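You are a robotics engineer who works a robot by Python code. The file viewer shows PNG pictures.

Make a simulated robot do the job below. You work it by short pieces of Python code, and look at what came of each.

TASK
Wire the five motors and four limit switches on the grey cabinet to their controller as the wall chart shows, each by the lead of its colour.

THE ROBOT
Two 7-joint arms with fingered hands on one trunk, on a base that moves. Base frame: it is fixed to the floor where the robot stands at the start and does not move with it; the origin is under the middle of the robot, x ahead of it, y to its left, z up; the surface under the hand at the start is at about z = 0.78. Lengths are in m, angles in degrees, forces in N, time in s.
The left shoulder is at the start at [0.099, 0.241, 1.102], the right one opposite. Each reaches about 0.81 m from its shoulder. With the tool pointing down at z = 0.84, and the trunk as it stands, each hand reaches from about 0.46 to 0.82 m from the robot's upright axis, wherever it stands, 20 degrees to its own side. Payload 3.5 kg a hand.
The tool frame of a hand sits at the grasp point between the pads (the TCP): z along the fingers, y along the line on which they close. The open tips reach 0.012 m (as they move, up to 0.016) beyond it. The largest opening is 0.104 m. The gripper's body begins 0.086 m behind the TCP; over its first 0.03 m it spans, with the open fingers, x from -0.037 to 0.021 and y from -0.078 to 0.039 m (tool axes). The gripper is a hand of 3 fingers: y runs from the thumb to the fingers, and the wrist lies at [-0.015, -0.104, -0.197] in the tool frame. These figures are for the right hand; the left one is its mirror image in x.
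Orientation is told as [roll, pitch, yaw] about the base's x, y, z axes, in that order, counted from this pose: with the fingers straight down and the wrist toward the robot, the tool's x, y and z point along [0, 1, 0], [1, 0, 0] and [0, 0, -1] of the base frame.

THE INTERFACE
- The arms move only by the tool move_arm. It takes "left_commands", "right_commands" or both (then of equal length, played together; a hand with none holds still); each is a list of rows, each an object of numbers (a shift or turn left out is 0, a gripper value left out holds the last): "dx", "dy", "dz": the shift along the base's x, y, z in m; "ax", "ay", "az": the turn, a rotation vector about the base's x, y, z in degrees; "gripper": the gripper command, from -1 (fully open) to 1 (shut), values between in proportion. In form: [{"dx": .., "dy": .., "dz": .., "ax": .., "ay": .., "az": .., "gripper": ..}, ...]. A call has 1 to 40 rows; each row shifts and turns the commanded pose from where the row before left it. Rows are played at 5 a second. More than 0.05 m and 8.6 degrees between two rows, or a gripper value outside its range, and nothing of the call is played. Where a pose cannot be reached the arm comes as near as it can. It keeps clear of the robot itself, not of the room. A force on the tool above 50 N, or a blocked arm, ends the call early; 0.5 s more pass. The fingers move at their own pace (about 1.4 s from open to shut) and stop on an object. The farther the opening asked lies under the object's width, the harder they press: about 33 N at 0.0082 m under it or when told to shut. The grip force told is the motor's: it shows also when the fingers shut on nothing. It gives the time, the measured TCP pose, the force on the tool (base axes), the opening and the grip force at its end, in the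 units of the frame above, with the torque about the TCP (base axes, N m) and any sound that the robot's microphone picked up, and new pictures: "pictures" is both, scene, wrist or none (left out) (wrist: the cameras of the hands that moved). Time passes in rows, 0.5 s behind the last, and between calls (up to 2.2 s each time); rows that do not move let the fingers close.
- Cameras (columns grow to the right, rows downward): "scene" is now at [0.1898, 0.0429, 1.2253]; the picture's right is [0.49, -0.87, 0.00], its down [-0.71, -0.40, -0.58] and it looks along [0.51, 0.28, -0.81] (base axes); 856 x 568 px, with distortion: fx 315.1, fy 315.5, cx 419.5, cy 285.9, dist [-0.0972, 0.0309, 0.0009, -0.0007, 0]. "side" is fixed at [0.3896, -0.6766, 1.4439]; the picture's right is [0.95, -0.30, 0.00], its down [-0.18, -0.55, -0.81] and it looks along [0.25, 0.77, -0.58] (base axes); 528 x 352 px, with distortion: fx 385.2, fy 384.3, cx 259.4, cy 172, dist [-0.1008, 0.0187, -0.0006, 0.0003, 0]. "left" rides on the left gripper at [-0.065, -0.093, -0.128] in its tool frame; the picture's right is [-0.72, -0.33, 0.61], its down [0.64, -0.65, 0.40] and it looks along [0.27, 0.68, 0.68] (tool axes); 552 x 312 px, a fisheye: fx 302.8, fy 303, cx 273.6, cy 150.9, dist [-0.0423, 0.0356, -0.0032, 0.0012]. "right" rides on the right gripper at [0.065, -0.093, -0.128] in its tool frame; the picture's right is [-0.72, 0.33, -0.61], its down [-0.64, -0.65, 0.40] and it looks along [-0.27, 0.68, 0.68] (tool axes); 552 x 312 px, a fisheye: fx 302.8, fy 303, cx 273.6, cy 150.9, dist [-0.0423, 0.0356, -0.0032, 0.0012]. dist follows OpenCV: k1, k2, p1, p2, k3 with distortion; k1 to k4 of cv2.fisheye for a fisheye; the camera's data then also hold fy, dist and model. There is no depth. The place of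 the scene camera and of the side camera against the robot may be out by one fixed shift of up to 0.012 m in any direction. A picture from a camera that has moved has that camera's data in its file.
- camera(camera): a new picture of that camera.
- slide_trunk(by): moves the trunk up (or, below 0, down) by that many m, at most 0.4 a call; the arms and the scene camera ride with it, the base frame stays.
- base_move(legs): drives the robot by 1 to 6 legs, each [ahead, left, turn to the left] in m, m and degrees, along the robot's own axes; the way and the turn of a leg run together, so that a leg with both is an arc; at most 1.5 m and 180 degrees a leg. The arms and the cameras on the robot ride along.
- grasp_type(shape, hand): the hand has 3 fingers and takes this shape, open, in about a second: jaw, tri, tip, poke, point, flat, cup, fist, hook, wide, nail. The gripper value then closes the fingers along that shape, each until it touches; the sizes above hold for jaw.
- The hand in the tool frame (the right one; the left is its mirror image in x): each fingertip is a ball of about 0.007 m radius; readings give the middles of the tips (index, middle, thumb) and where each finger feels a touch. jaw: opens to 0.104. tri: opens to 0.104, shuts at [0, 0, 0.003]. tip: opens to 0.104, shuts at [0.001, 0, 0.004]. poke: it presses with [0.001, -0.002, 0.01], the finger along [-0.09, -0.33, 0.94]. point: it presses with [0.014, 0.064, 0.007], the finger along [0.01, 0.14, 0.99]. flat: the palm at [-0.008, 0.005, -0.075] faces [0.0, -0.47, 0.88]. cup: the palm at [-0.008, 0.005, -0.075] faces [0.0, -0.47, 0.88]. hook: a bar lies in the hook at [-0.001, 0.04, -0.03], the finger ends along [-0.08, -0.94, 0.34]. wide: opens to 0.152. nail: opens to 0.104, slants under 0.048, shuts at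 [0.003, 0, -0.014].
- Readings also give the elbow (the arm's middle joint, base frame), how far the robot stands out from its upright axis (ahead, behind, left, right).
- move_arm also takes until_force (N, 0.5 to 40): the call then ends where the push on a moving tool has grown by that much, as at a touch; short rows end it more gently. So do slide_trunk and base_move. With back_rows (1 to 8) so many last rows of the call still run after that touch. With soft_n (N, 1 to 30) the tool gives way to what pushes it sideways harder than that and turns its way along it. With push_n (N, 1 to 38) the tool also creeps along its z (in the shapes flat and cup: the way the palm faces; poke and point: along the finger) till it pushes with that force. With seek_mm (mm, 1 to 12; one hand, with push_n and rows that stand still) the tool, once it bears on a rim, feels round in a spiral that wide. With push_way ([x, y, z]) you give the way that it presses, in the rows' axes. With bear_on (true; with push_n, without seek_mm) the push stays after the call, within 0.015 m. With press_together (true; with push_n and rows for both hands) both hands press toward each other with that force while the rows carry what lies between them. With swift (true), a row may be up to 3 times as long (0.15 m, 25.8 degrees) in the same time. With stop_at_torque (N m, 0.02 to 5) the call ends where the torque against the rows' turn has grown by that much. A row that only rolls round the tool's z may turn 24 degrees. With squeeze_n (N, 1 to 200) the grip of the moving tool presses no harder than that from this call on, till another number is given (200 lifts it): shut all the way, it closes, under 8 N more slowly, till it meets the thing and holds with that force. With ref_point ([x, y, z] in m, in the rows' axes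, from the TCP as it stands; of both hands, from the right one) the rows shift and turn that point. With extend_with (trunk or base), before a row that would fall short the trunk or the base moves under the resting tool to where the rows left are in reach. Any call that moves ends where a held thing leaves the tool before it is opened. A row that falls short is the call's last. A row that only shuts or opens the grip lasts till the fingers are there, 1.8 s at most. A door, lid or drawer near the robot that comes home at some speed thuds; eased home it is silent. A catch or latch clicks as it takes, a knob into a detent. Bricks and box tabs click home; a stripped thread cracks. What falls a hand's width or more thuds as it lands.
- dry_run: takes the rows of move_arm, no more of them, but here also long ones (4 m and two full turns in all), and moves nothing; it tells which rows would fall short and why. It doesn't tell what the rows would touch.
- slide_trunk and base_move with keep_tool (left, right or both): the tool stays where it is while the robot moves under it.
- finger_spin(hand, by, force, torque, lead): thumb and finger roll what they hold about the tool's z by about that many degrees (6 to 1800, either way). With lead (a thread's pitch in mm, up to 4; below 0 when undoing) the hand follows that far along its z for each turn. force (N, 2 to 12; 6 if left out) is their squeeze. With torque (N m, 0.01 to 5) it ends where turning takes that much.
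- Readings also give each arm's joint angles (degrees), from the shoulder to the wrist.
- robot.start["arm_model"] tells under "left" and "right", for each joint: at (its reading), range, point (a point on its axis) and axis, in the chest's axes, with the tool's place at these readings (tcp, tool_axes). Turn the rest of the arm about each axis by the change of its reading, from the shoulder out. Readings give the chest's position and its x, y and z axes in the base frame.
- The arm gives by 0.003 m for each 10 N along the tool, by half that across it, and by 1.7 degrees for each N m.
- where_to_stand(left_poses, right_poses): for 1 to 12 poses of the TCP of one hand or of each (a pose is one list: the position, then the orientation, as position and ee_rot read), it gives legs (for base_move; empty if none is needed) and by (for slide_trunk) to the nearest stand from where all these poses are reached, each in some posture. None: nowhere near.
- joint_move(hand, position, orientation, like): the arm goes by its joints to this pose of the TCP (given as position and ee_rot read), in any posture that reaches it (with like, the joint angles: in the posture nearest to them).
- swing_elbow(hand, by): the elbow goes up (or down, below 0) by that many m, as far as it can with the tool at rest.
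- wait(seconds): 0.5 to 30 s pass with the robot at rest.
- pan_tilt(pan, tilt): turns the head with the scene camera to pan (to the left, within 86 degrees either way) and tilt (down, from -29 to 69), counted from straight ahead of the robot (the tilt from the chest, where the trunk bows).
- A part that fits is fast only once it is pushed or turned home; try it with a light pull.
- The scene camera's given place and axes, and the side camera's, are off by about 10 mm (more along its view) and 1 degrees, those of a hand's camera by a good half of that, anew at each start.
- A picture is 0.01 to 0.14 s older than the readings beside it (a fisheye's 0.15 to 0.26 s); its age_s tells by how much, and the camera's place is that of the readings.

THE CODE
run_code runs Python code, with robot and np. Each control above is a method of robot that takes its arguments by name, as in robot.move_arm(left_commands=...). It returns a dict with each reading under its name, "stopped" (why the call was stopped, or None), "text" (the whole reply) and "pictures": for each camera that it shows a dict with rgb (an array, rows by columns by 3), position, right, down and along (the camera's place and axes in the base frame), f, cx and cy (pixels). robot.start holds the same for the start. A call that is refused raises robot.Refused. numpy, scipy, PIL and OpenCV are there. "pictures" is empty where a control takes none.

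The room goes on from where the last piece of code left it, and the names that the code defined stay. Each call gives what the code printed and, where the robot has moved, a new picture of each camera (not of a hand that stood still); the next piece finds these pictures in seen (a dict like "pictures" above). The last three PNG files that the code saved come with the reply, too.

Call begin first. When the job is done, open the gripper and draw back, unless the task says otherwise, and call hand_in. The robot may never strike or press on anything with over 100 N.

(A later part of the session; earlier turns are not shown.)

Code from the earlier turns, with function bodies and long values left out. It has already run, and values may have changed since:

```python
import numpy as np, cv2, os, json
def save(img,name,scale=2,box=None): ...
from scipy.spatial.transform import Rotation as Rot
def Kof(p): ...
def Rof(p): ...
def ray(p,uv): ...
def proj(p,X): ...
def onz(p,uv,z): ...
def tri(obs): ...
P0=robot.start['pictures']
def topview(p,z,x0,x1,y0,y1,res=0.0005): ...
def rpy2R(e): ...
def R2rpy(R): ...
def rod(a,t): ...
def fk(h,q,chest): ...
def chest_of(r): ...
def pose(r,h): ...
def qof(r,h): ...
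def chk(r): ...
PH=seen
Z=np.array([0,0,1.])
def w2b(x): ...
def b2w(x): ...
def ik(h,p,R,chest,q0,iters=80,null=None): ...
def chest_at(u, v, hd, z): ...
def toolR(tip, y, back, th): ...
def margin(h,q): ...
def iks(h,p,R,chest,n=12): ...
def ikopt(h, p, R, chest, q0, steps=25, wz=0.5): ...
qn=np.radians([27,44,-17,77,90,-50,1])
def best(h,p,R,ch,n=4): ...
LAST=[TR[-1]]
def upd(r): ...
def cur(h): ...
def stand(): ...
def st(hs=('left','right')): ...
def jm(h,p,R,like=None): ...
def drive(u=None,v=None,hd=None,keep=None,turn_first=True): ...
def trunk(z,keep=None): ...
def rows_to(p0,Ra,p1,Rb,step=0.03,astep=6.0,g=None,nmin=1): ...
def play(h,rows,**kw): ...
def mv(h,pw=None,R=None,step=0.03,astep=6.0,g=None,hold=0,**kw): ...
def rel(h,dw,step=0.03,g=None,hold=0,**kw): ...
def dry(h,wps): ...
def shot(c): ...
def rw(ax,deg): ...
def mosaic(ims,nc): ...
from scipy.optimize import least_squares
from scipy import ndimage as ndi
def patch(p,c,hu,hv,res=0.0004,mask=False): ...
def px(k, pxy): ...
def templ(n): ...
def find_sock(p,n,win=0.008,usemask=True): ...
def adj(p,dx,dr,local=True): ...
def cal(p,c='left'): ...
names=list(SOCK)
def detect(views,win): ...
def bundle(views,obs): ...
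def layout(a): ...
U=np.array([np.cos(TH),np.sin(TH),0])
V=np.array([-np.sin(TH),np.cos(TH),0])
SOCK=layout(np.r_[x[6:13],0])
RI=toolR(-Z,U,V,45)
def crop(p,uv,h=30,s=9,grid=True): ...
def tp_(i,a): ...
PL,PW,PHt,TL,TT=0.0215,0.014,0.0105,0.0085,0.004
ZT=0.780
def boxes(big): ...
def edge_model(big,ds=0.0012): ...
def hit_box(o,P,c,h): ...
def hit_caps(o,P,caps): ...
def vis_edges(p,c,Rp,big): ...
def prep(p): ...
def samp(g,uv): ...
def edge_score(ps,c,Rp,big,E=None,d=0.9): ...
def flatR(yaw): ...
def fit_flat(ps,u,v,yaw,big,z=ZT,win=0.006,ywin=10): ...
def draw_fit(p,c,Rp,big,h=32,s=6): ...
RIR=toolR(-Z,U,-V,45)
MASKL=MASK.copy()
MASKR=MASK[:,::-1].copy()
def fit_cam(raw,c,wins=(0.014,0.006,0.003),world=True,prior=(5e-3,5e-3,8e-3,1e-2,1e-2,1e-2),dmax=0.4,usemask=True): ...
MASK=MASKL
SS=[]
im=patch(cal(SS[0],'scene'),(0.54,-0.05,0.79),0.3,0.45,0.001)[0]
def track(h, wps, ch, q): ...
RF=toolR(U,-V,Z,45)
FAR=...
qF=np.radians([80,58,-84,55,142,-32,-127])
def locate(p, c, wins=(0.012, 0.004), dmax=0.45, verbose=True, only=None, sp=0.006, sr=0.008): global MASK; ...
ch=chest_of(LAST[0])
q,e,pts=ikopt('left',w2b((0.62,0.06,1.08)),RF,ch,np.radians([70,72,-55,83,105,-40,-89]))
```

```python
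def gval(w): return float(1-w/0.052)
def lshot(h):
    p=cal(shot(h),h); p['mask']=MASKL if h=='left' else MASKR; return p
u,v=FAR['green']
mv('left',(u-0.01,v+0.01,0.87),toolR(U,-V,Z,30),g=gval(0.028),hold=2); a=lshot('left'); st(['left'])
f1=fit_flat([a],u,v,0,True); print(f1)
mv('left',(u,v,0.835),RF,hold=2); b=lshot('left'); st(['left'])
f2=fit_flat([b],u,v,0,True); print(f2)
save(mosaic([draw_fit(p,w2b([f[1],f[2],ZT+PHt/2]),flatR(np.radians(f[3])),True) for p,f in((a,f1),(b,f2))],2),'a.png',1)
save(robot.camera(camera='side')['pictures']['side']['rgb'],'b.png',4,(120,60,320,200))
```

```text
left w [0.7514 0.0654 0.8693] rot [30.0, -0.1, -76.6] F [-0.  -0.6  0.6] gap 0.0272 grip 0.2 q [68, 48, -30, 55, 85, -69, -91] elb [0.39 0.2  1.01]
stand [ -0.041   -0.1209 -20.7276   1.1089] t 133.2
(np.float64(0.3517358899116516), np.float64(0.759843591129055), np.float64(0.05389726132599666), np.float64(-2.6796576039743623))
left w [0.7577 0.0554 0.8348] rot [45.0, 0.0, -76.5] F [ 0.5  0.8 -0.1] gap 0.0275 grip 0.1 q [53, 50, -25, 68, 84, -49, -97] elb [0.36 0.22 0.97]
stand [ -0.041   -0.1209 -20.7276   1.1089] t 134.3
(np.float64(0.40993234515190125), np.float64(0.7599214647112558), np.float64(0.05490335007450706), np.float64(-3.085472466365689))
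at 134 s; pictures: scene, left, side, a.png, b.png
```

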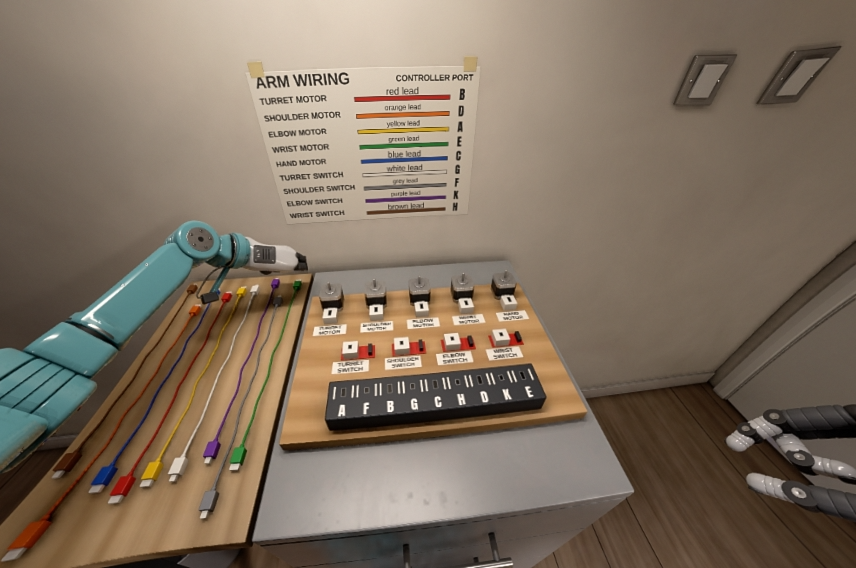

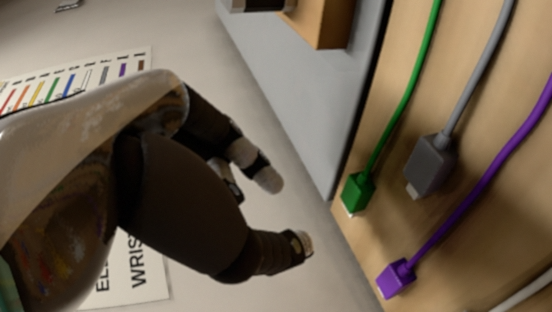

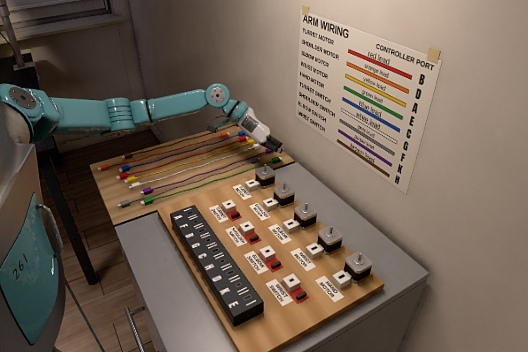

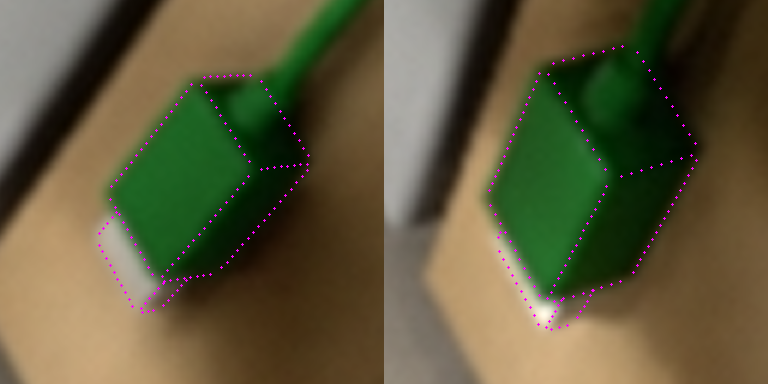

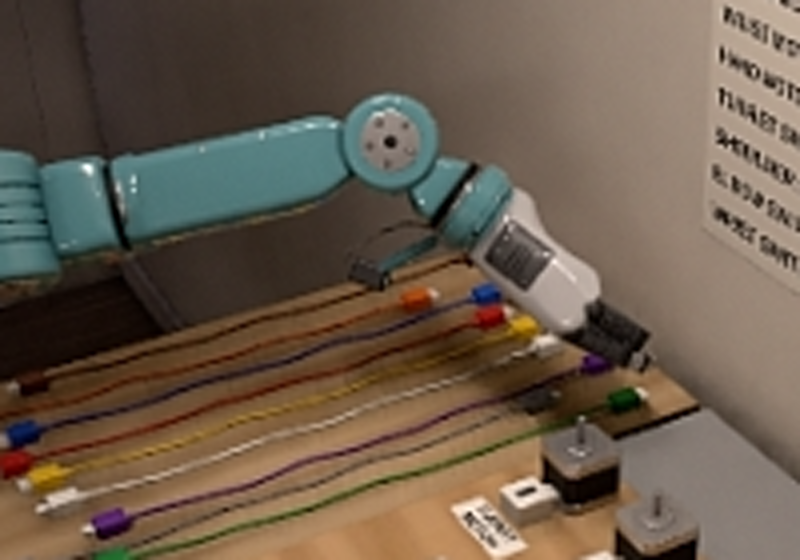

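```python
PIN=np.array([0,0,0.003])
def pickR(h,yaw,th=45):
    t=flatR(np.radians(yaw))[:,0]
    y=np.cross(t,Z) if h=='left' else np.cross(Z,t)
    return toolR(t,y,Z,th),t
f=fit_flat([a,b],0.76,0.0545,-3,True,win=0.0015,ywin=0); print(f)
Rg,t=pickR('left',f[3])
tgt=w2b([f[1],f[2],0])-0.002*t-Rg@PIN; tw=b2w(tgt)
mv('left',(tw[0],tw[1],0.803),Rg,step=0.015,hold=1); st(['left'])
mv('left',(tw[0],tw[1],0.803),Rg,hold=1); st(['left']); print(tw)
r=rel('left',(0,0,-0.02),step=0.002,until_force=2.0); st(['left']); print(r['text'][:900])
save(lshot('left')['rgb'],'a.png',5,(200,140,360,290))
```

```text
(np.float64(0.36663851141929626), np.float64(0.7600052661795152), np.float64(0.05454705793554833), np.float64(-2.5537930066187293))
left w [0.7572 0.0537 0.8012] rot [45.1, 0.0, -79.5] F [0.4 0.  0.5] gap 0.0275 grip 0.1 q [51, 47, -24, 62, 88, -50, -107] elb [0.35 0.22 0.95]
stand [ -0.041   -0.1209 -20.7276   1.1089] t 135.3
left w [0.7548 0.0548 0.8043] rot [45.1, 0.0, -79.5] F [-0.  -0.2  0. ] gap 0.0275 grip 0.2 q [51, 48, -24, 63, 88, -50, -106] elb [0.36 0.22 0.95]
stand [ -0.041   -0.1209 -20.7276   1.1089] t 135.9
[0.7559 0.0547 0.0021]
STOPPED: stopped in row 9 (left hand): the force on the tool changed by as much as was asked; the commanded pose now lies on the row's line, as far along as the tool got
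left w [0.7543 0.0556 0.792 ] rot [45.1, 0.1, -79.5] F [-0.1 -0.3  1.6] gap 0.0287 grip 0.0 q [50, 46, -23, 61, 89, -49, -108] elb [0.35 0.21 0.95]
stand [ -0.041   -0.1209 -20.7276   1.1089] t 138.2
time_s: 138.2
left_position: [0.7216, 0.2267, 0.792]
left_ee_rot: [45.1, 0.1, -79.5]
left_contact_force: [0.0, -0.3, 1.6]
left_torque: [0.05, 0.01, 0.03]
left_finger_gap: 0.0287
left_grasp_force: 0.0
left_shape: tip
left_fingertips: [[-0.0004, 0.0218, 0.0038], [0.0089, -0.0039, -0.0468], [0.0005, -0.0224, 0.0024]]
left_touch: [[-0.0035, 0.023, 0.0128], -, [-0.0031, -0.0245, 0.0121]]
left_joint angles: [50.3, 46.3, -23.2, 61.4, 88.8, -48.8, -108.3]
left_elbow: [0.2964, 0.289, 0.948]
right_position: [0.344, -0.4325, 0.94]
right_ee_rot: [44.8, 0.0, -8.0]
right_contact_force: [0.1, 0.4, 0.0]
right_torque: [-0.04, 0.01, 0.0]
right_finger_gap: 0.0177
right_grasp_force: 0.0
right_shape: tip
right_fingertips: [[0.0003, 0.0172, 0.0043], [-0.0085, -0.0045, -0.047], [-0.0004, -0.0177, 0.0027]]
right_joint angles: [54.8, 108.8, -59.9, 139.9, 109.2, -15.0, 33.2]
right_elbow: [-0.0202, -0.6629, 1.171]
at 138 s; pictures: scene, left, side, a.png
```

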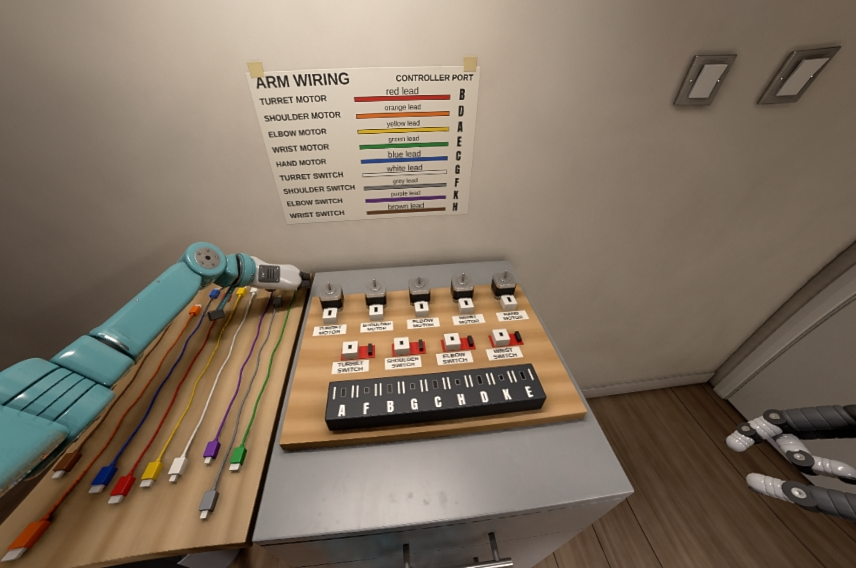

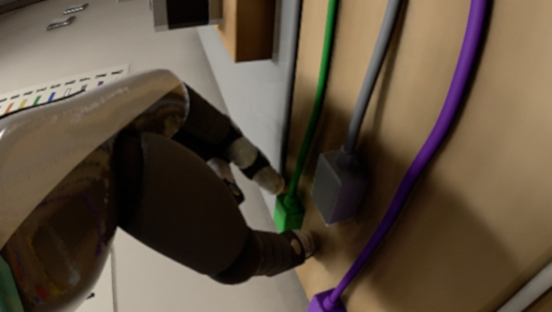

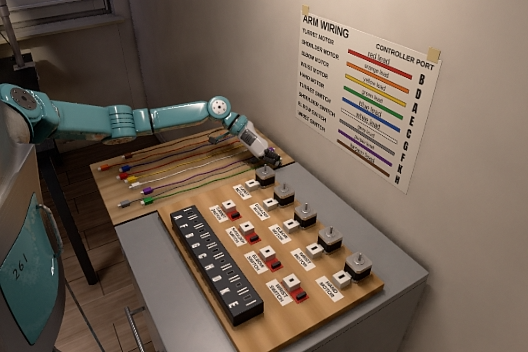

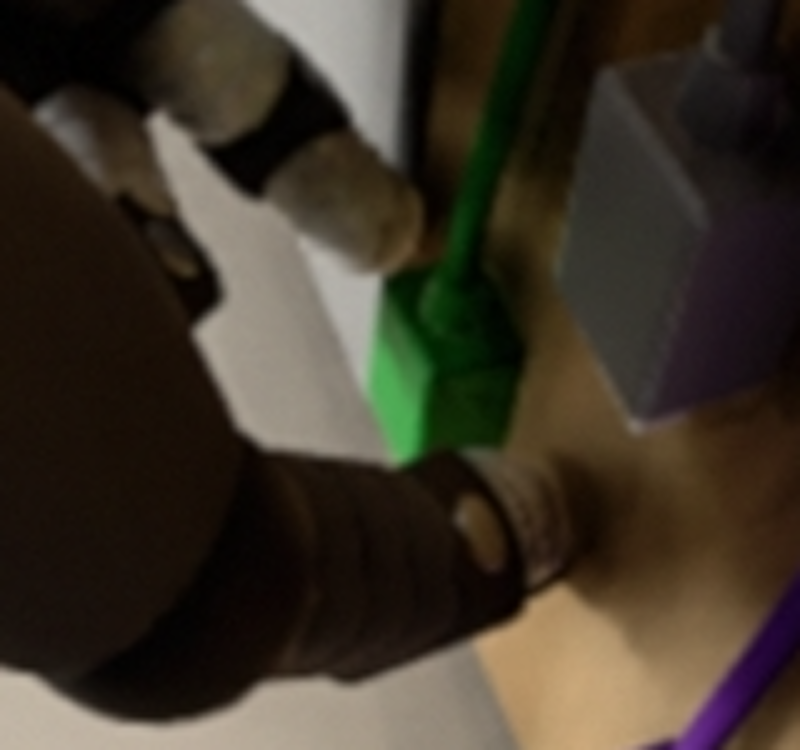

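```python
def fs(h):
    r=LAST[0]; print(h,'p',b2w(r[h+'_position']),'F',b2w(r.get(h+'_mean force',r[h+'_contact_force'])).round(1),'gap',r[h+'_finger_gap'],'grip',r[h+'_grasp_force'],'tips',r[h+'_fingertips'][0],r[h+'_fingertips'][2],'touch',r.get(h+'_touch'),*[f'{k}:{v}' for k,v in r.items() if 'sound' in k or 'hear' in k])
rel('left',(0.001,-0.0005,0.0))
play('left',[{'gripper':1.0},{'dx':0.},{'dx':0.}],squeeze_n=10); fs('left')
a=lshot('left')
rel('left',(0,0,0.016),step=0.008,hold=2); fs('left')
b=lshot('left')
save(np.hstack([a['rgb'][140:290,200:360],b['rgb'][140:290,200:360]]),'a.png',5)
```

```text
left p [0.7561 0.0544 0.7911] F [0.1 0.1 0.8] gap 0.0102 grip 4.3 tips [-0.001, 0.0139, 0.0043] [0.0001, -0.012, 0.0033] touch [[-0.0013, 0.0109, 0.0058], None, [-0.0004, -0.0058, 0.0034]]
left p [0.7558 0.0546 0.806 ] F [-0.2  0.2 -0.1] gap 0.0123 grip 4.7 tips [-0.001, 0.0139, 0.0043] [0.0001, -0.012, 0.0033] touch [[-0.0011, 0.0094, 0.0041], None, [0.0003, -0.0062, 0.0038]]
at 141 s; pictures: scene, left, side, a.png
```

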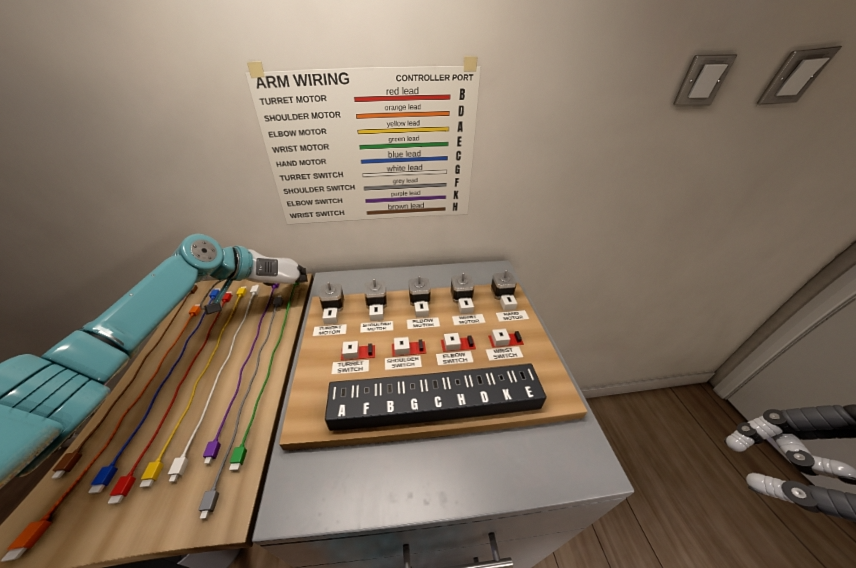

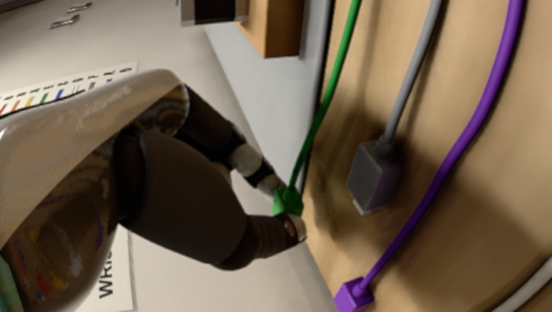

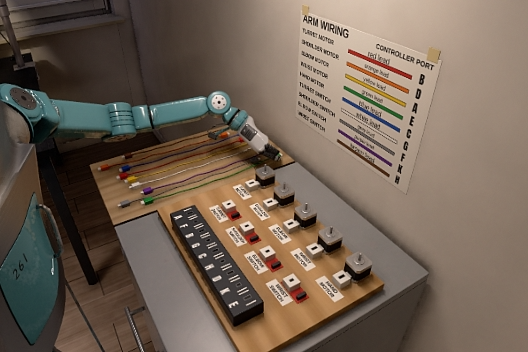

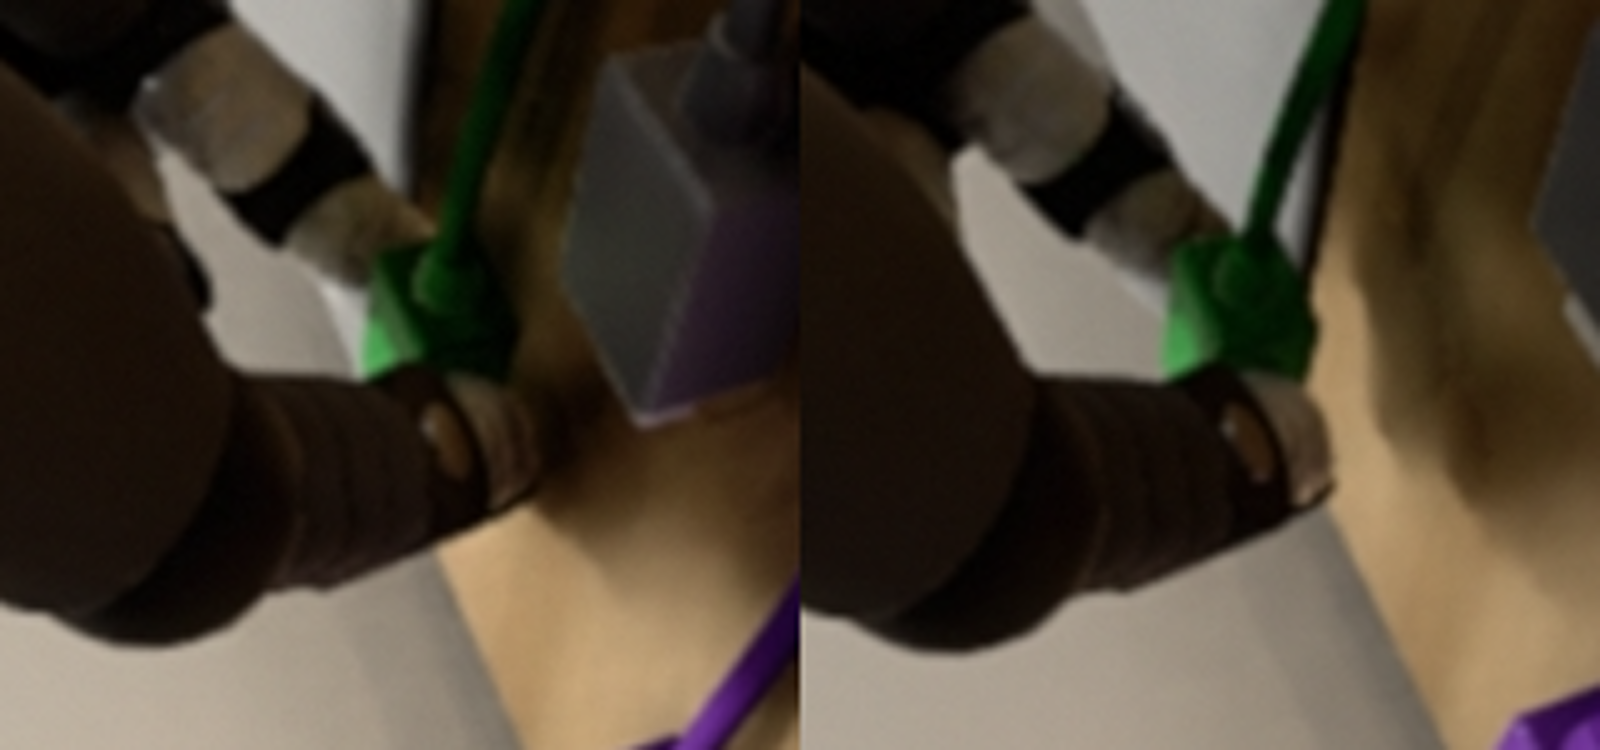

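```python
for sq in(15,30):
    play('left',[{'gripper':1.0},{'dx':0.},{'dx':0.},{'dx':0.}],squeeze_n=sq); fs('left')
print(LAST[0]['text'][:700])
a=lshot('left')
save(np.hstack([b['rgb'][140:290,200:360],a['rgb'][140:290,200:360]]),'a.png',4)
```

```text
left p [0.7558 0.0545 0.806 ] F [ 0.   0.2 -0.1] gap 0.0108 grip 6.9 tips [-0.001, 0.0139, 0.0043] [0.0001, -0.012, 0.0033] touch [[-0.0009, 0.0086, 0.0045], None, [0.0007, -0.0066, 0.0026]]
left p [0.7558 0.0545 0.806 ] F [-0.3 -0.1 -0.3] gap 0.0106 grip 13.7 tips [-0.0022, 0.0127, 0.0044] [0.0001, -0.0109, 0.0029] touch [[-0.0009, 0.0089, 0.0043], None, [0.0003, -0.0056, 0.0032]]
time_s: 142.9
left_position: [0.7233, 0.226, 0.806]
left_ee_rot: [45.1, 0.1, -79.5]
left_contact_force: [0.8, -0.1, 0.5]
left_mean force: [-0.27, -0.15, -0.29]
left_torque: [-0.01, 0.05, 0.0]
left_finger_gap: 0.0106
left_grasp_force: 13.7
left_shape: tip
left_fingertips: [[-0.0022, 0.0127, 0.0044], [0.0088, -0.0035, -0.0579], [0.0001, -0.0109, 0.0029]]
left_touch: [[-0.0009, 0.0089, 0.0043], -, [0.0003, -0.0056, 0.0032]]
left_joint angles: [51.2, 47.3, -23.3, 63.1, 88.0, -49.9, -105.9]
left_elbow: [0.2948, 0.2927, 0.9547]
right_position: [0.3441, -0.4324, 0.9401]
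right_ee_rot: [44.8, 0.0, -8.0]
right_contact_force: [-0.7, -0.3, 0.1]
right_mean force: [-0.22, 0.23, 0.2]
right_torque: [0.02, -
at 143 s; pictures: scene, side, a.png
```

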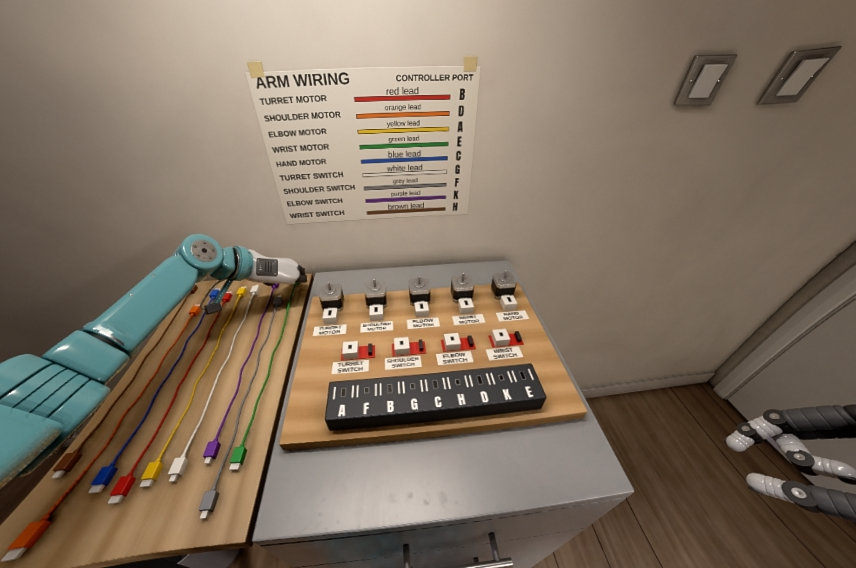

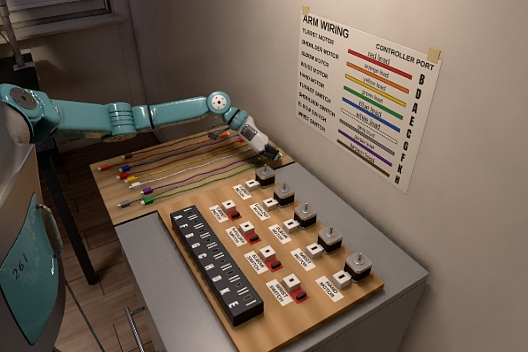

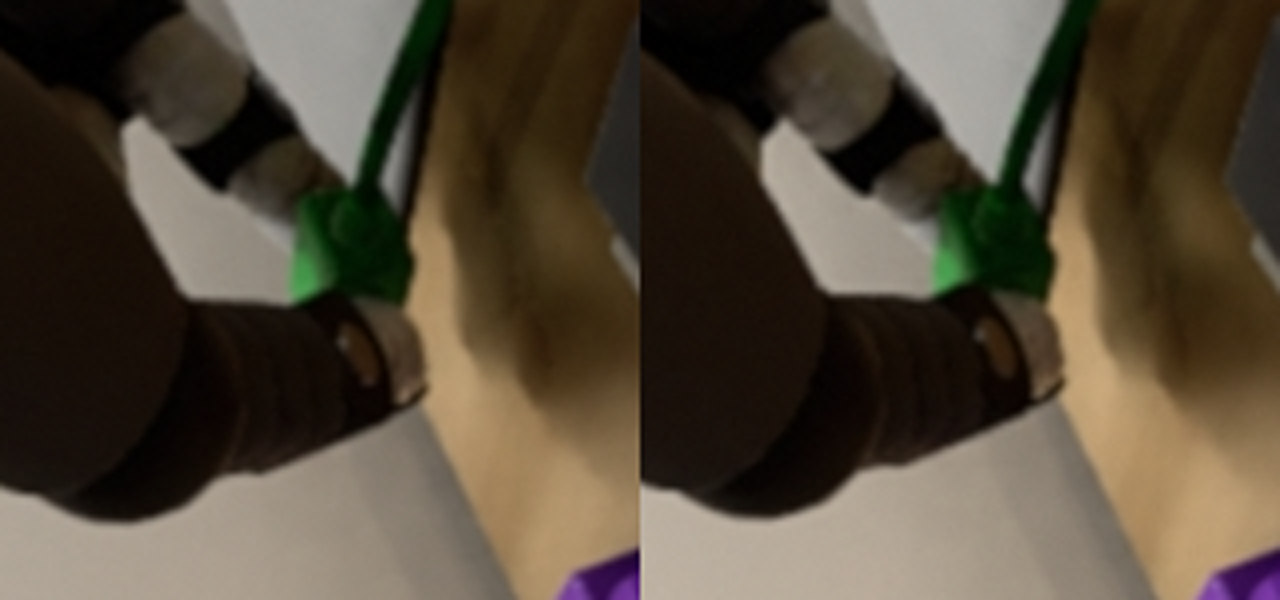

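```python
mv('left',(0.73,0.056,0.87),None,step=0.02); 
mv('left',(0.62,0.06,0.98),None,step=0.025,hold=3); fs('left'); st(['left'])
save(robot.camera(camera='side')['pictures']['side']['rgb'],'b.png',3,(60,0,330,230))
```

```text
left p [0.6217 0.0585 0.9818] F [-0.1 -0.4  0.2] gap 0.0105 grip 13.7 tips [-0.0022, 0.0127, 0.0044] [-0.0007, -0.0105, 0.0026] touch [[-0.0018, 0.0091, 0.0037], None, [-0.0002, -0.006, 0.0032]]
left w [0.6217 0.0585 0.9818] rot [45.1, 0.0, -79.4] F [-0.  -0.5 -0.1] gap 0.0105 grip 13.7 q [31, 84, -8, 112, 94, -46, -67] elb [0.28 0.34 1.08]
stand [ -0.041   -0.1209 -20.7276   1.1088] t 146.1
at 146 s; pictures: scene, left, side, b.png
```

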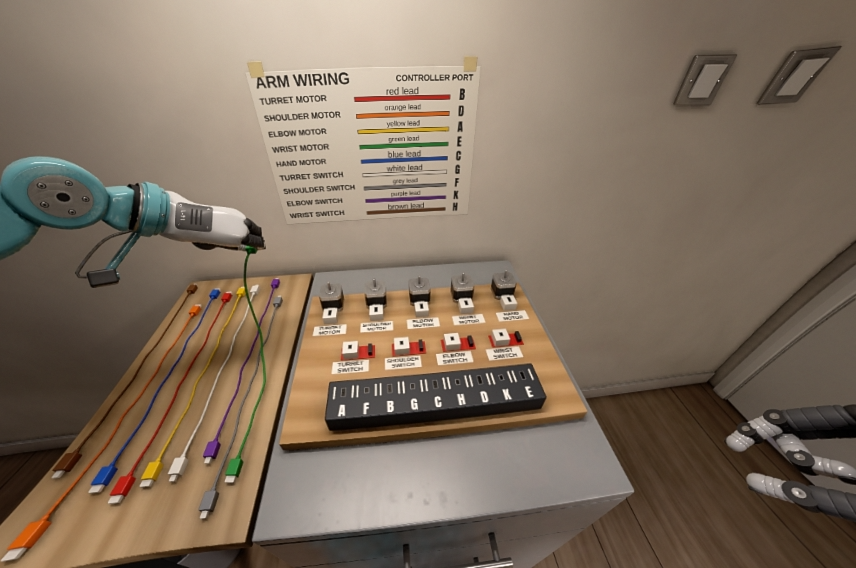

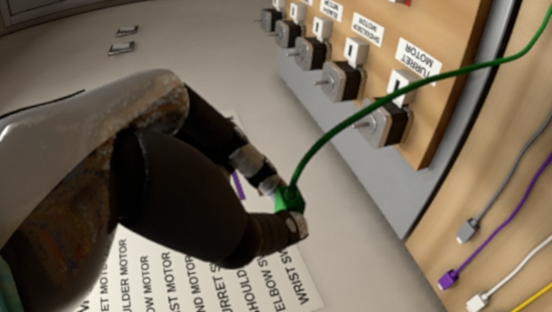

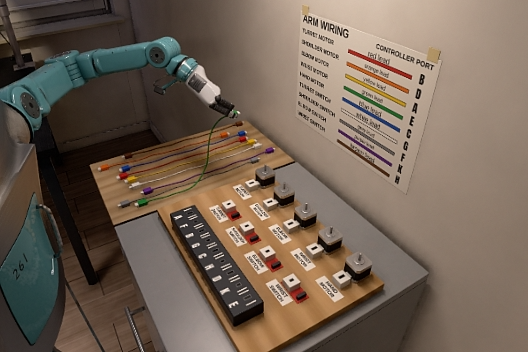

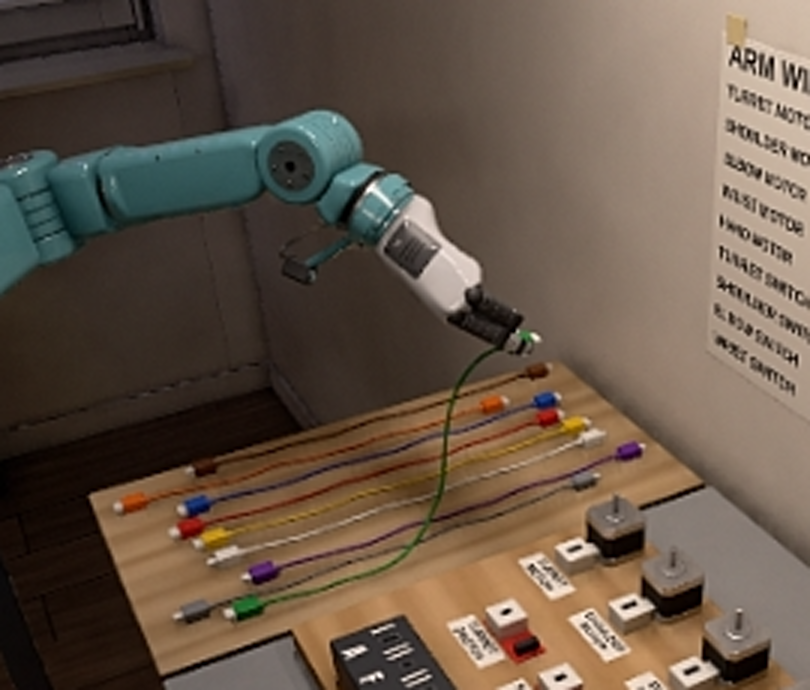

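```python
RD=toolR(-Z,U,V,90) ; print(R2rpy(RD))
RH=rw(U,45)@RI; print(R2rpy(RH))
q=qof(LAST[0],'left')
for z in(1.25,1.35):
    print(z)
    ch=chest_at(-0.041,-0.121,-20.7,z); q1,e,_=ikopt('left',w2b((0.55,0.06,z-0.13)),RF,ch,q); print(np.degrees(q1).round(),e)
    q2=track('left',[((0.48,0.06,1.24),RF),((0.48,0.06,1.24),RH)],ch,q1)
    ch=chest_at(-0.12,-0.22,0,z)
    q3,e,_=ikopt('left',w2b((0.40,-0.10,1.22)),RH,ch,q2); print(np.degrees(q3).round(),e)
    track('left',[((0.40,-0.15,1.22),RH),((0.55,-0.25,1.0),RI),((0.617,-0.313,0.84),RI)],ch,q3)
    q4,e,_=ikopt('right',w2b((0.40,-0.28,0.95)),RIR,ch,qn); print(np.degrees(q4).round(),e)
    track('right',[((0.427,-0.359,0.85),RIR),((0.617,-0.403,0.84),RIR)],ch,q4)
```

```text
[-0.      0.     13.2276]
[-0.      0.     13.2276]
1.25
[ 49.  92. -40. 121.  88. -37. -53.] 8.388491854968954e-05
   [0.48 0.06 1.24] err 0.000 margin 15 elbow z 1.27 [ 71.  96. -35. 129. 101. -57. -46.] [0.2  0.37 1.28]
   [0.48 0.06 1.24] err 0.000 margin 12 elbow z 1.26 [ 130.   72.  -89.  120.   82. -100.   64.] [0.29 0.31 1.32]
[125.  33. -95. 101.  82. -82.  69.] 7.520295784212604e-05
   [ 0.4  -0.15  1.22] err 0.000 margin 32 elbow z 1.38 [124.  25. -95.  97.  82. -83.  73.] [0.19 0.12 1.38]
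   [ 0.55 -0.25  1.  ] err 0.000 margin 36 elbow z 1.15 [ 75.  13. -73.  56.  70. -33.  54.] [0.22 0.06 1.15]
   [ 0.62 -0.31  0.84] err 0.080 margin 1 elbow z 1.12 [  74.  -13. -146.   14.   38.   11.  147.] [ 0.2  -0.06  1.12]
[ 57.  44. -72. 105.  40. -34.  85.] 8.61171883460176e-05
   [ 0.43 -0.36  0.85] err 0.000 margin 45 elbow z 1.08 [ 49.  44. -72.  82.  74. -16.  42.] [ 0.1  -0.65  1.08]
   [ 0.62 -0.4   0.84] err 0.059 margin 10 elbow z 1.07 [ 67.  18. -78.  22. 139. -30. -23.] [ 0.2  -0.53  1.11]
1.35
[ 23.  82. -11. 117.  84. -47. -55.] 2.3497779111205576e-05
   [0.48 0.06 1.24] err 0.000 margin 11 elbow z 1.36 [ 65.  99. -55. 133.  86. -38. -44.] [0.17 0.38 1.37]
   [0.48 0.06 1.24] err 0.000 margin 7 elbow z 1.34 [105.  76. -84. 127.  68. -90.  69.] [0.27 0.33 1.37]
[108.  34. -97. 105.  68. -77.  74.] 8.093877466646199e-05
   [ 0.4  -0.15  1.22] err 0.000 margin 36 elbow z 1.42 [108.  26. -96. 100.  67. -79.  78.] [0.19 0.12 1.42]
   [ 0.55 -0.25  1.  ] err 0.003 margin 9 elbow z 1.23 [ 67.  -7. -57.  11.  99. -28.  -2.] [ 0.19 -0.04  1.24]
   [ 0.62 -0.31  0.84] err 0.141 margin 7 elbow z 1.19 [  61.  -11. -113.   13.   19.    6.  129.] [ 0.16 -0.06  1.19]
[ 45.  35. -71.  85.  42. -21.  71.] 0.00018315701088758742
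   [ 0.43 -0.36  0.85] err 0.000 margin 38 elbow z 1.16 [  57.   27. -108.   49.   36.   16.   99.] [ 0.14 -0.58  1.18]
   [ 0.62 -0.4   0.84] err 0.523 margin 7 elbow z 1.17 [  98.   44. -112.  111.   81.   -5.   38.] [ 0.15 -0.65  1.36]
at 146 s; pictures: none, as the robot has not moved
```

```python
mv('left',(0.58,0.06,1.02),None,step=0.02)
trunk(1.28); st(['left'])
mv('left',(0.52,0.06,1.25),None,step=0.015,hold=5); fs('left'); st()
upd(robot.pan_tilt(pan=25,tilt=45))
save(robot.camera(camera='side')['pictures']['side']['rgb'],'b.png',3,(60,0,330,230))
```

```text
left w [0.5793 0.0605 1.1887] rot [45.2, 0.0, -79.5] F [0.5 0.5 0.6] gap 0.0104 grip 13.1 q [39, 76, -15, 110, 89, -58, -62] elb [0.26 0.34 1.23]
stand [ -0.041   -0.1209 -20.7276   1.2798] t 149.8
left p [0.5214 0.0596 1.2497] F [-0.1 -0.2 -0.2] gap 0.0103 grip 13.1 tips [-0.0016, 0.013, 0.0038] [0.0002, -0.0104, 0.0037] touch [[-0.0016, 0.0091, 0.0037], None, [-0.0016, -0.0056, 0.0035]]
left w [0.5214 0.0596 1.2497] rot [45.3, -0.1, -79.4] F [-0.2 -0.4  0.1] gap 0.0103 grip 13.1 q [40, 87, -8, 120, 97, -60, -53] elb [0.23 0.36 1.28]
right w [ 0.2366 -0.4987  1.1108] rot [44.9, 0.0, -8.2] F [-0.5 -0.6  0.1] gap 0.0177 grip 0.0 q [38, 98, -46, 131, 102, -22, 42] elb [-0.18 -0.64  1.31]
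stand [ -0.041   -0.1209 -20.7276   1.2799] t 152.4
at 154 s; pictures: scene, right, left, side, b.png
```

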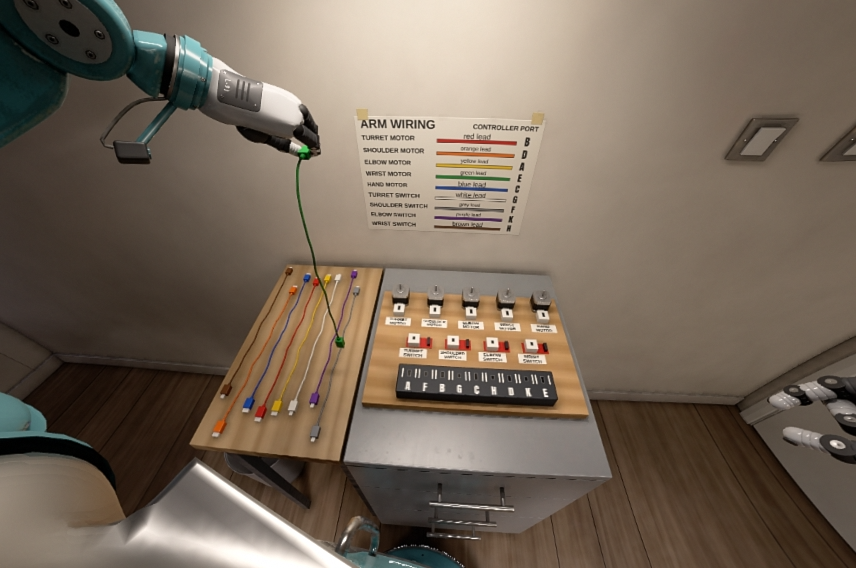

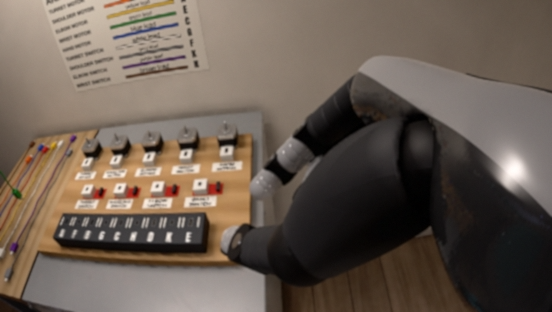

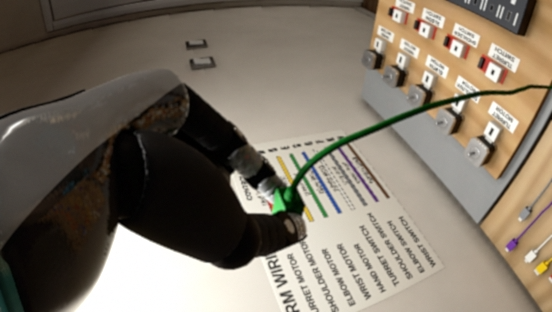

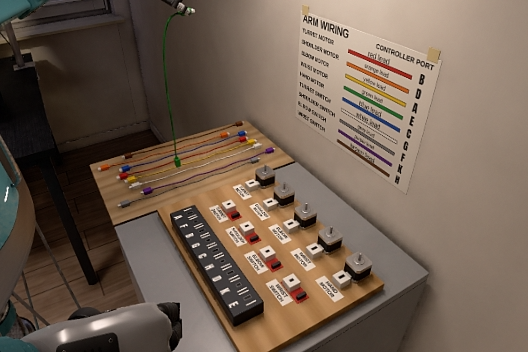

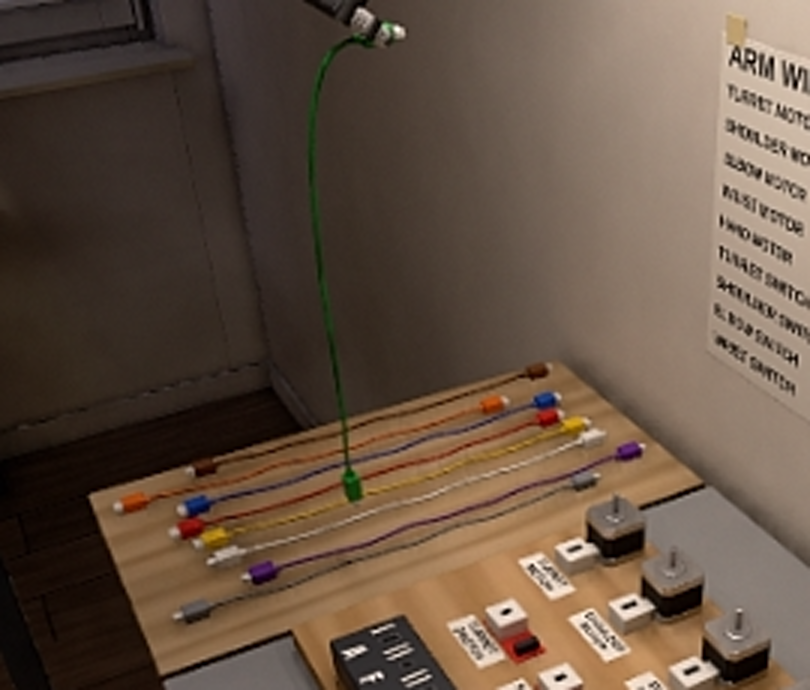

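```python
mv('left',(0.48,0.0,1.29),None,step=0.015)
r=drive(-0.13,-0.22,0,turn_first=False); st()
print(dry('left',[((0.38,-0.10,1.24),RH)])['text'])
```

```text
left w [0.3127 0.0802 1.2902] rot [45.2, 0.0, -58.5] F [ 0.5 -0.4  0.2] gap 0.0103 grip 13.5 q [67, 68, -18, 127, 86, -82, -35] elb [0.04 0.3  1.24]
right w [ 0.2648 -0.4741  1.111 ] rot [44.8, 0.1, 12.8] F [ 0.3  0.  -0.5] gap 0.0177 grip 0.0 q [38, 98, -46, 131, 102, -22, 42] elb [-0.08 -0.76  1.31]
stand [-0.1306 -0.2205  0.0724  1.2802] t 158.0
every row is in reach
left fingertips at the last pose, as now bent (base frame): [[0.406, -0.01, 1.236], [0.388, -0.004, 1.298], [0.382, -0.014, 1.237]]
at 158 s; pictures: scene, right, left, side
```

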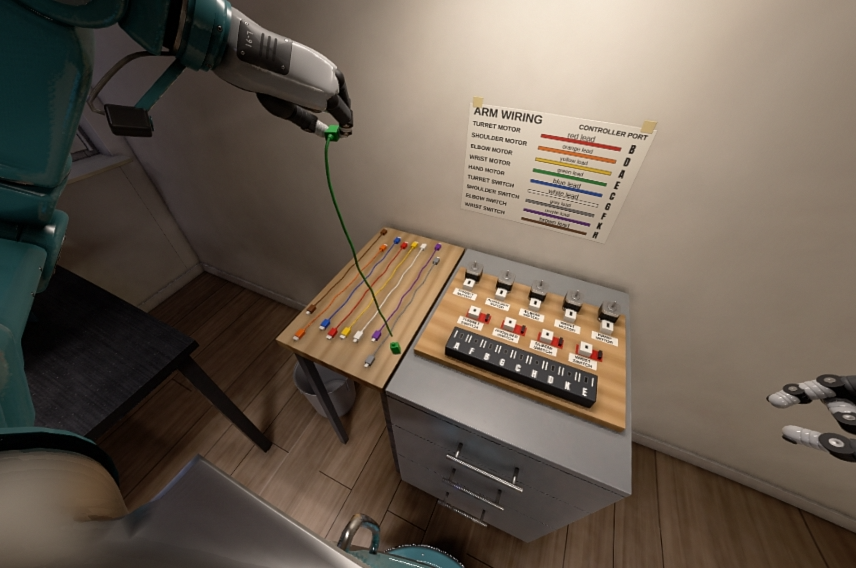

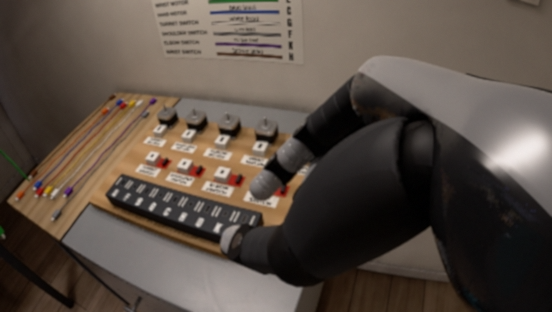

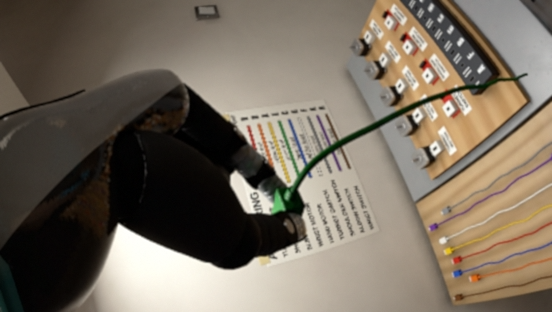

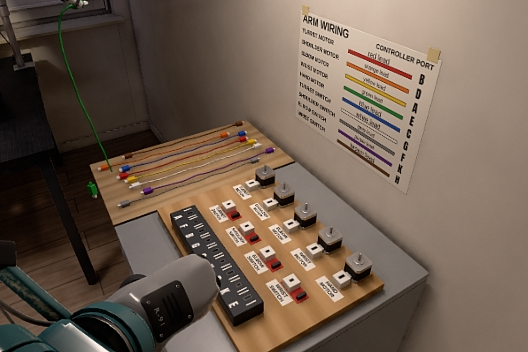

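```python
mv('right',(0.38,-0.36,0.97),RIR,g=gval(0.034))
mv('left',(0.38,-0.12,1.27),RH,step=0.012,astep=4); st()
upd(robot.pan_tilt(pan=5,tilt=45))
def cmask(rgb,col):
    hsv=cv2.cvtColor(rgb,cv2.COLOR_RGB2HSV).astype(int); H,S,Vv=hsv[...,0],hsv[...,1],hsv[...,2]
    if col=='green': return (H>45)&(H<85)&(S>90)&(Vv>20)
ims=[]
for i in range(6):
    upd(robot.wait(seconds=2.3)); p=shot('right'); ims.append(p['rgb'][:, :330])
    m=cv2.erode(cmask(p['rgb'],'green').astype(np.uint8),np.ones((7,7))); print(LAST[0]['time_s'],ndi.center_of_mass(m),m.sum())
save(mosaic(ims,3),'a.png',1.2)
```

```text
left w [ 0.3805 -0.1202  1.2672] rot [-0.2, 0.1, 13.1] F [-0.4  0.5  0.6] gap 0.0104 grip 14.1 q [104, 26, -67, 98, 67, -103, 65] elb [0.19 0.13 1.34]
right w [ 0.3808 -0.3616  0.9669] rot [45.1, 0.0, 13.2] F [-0.2 -0.5  0.4] gap 0.0314 grip 0.0 q [39, 51, -53, 104, 59, -32, 57] elb [ 0.05 -0.68  1.12]
stand [-0.1306 -0.2205  0.0724  1.2835] t 167.1
170.6 (np.float64(166.87671232876713), np.float64(74.02739726027397)) 73
172.9 (np.float64(176.6), np.float64(78.0111111111111)) 90
175.3 (np.float64(177.94736842105263), np.float64(78.66315789473684)) 95
177.6 (np.float64(177.77173913043478), np.float64(78.53260869565217)) 92
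179.9 (np.float64(177.8494623655914), np.float64(78.53763440860214)) 93
182.2 (np.float64(177.85416666666666), np.float64(78.61458333333333)) 96
at 182 s; pictures: scene, right, left, side, a.png
```

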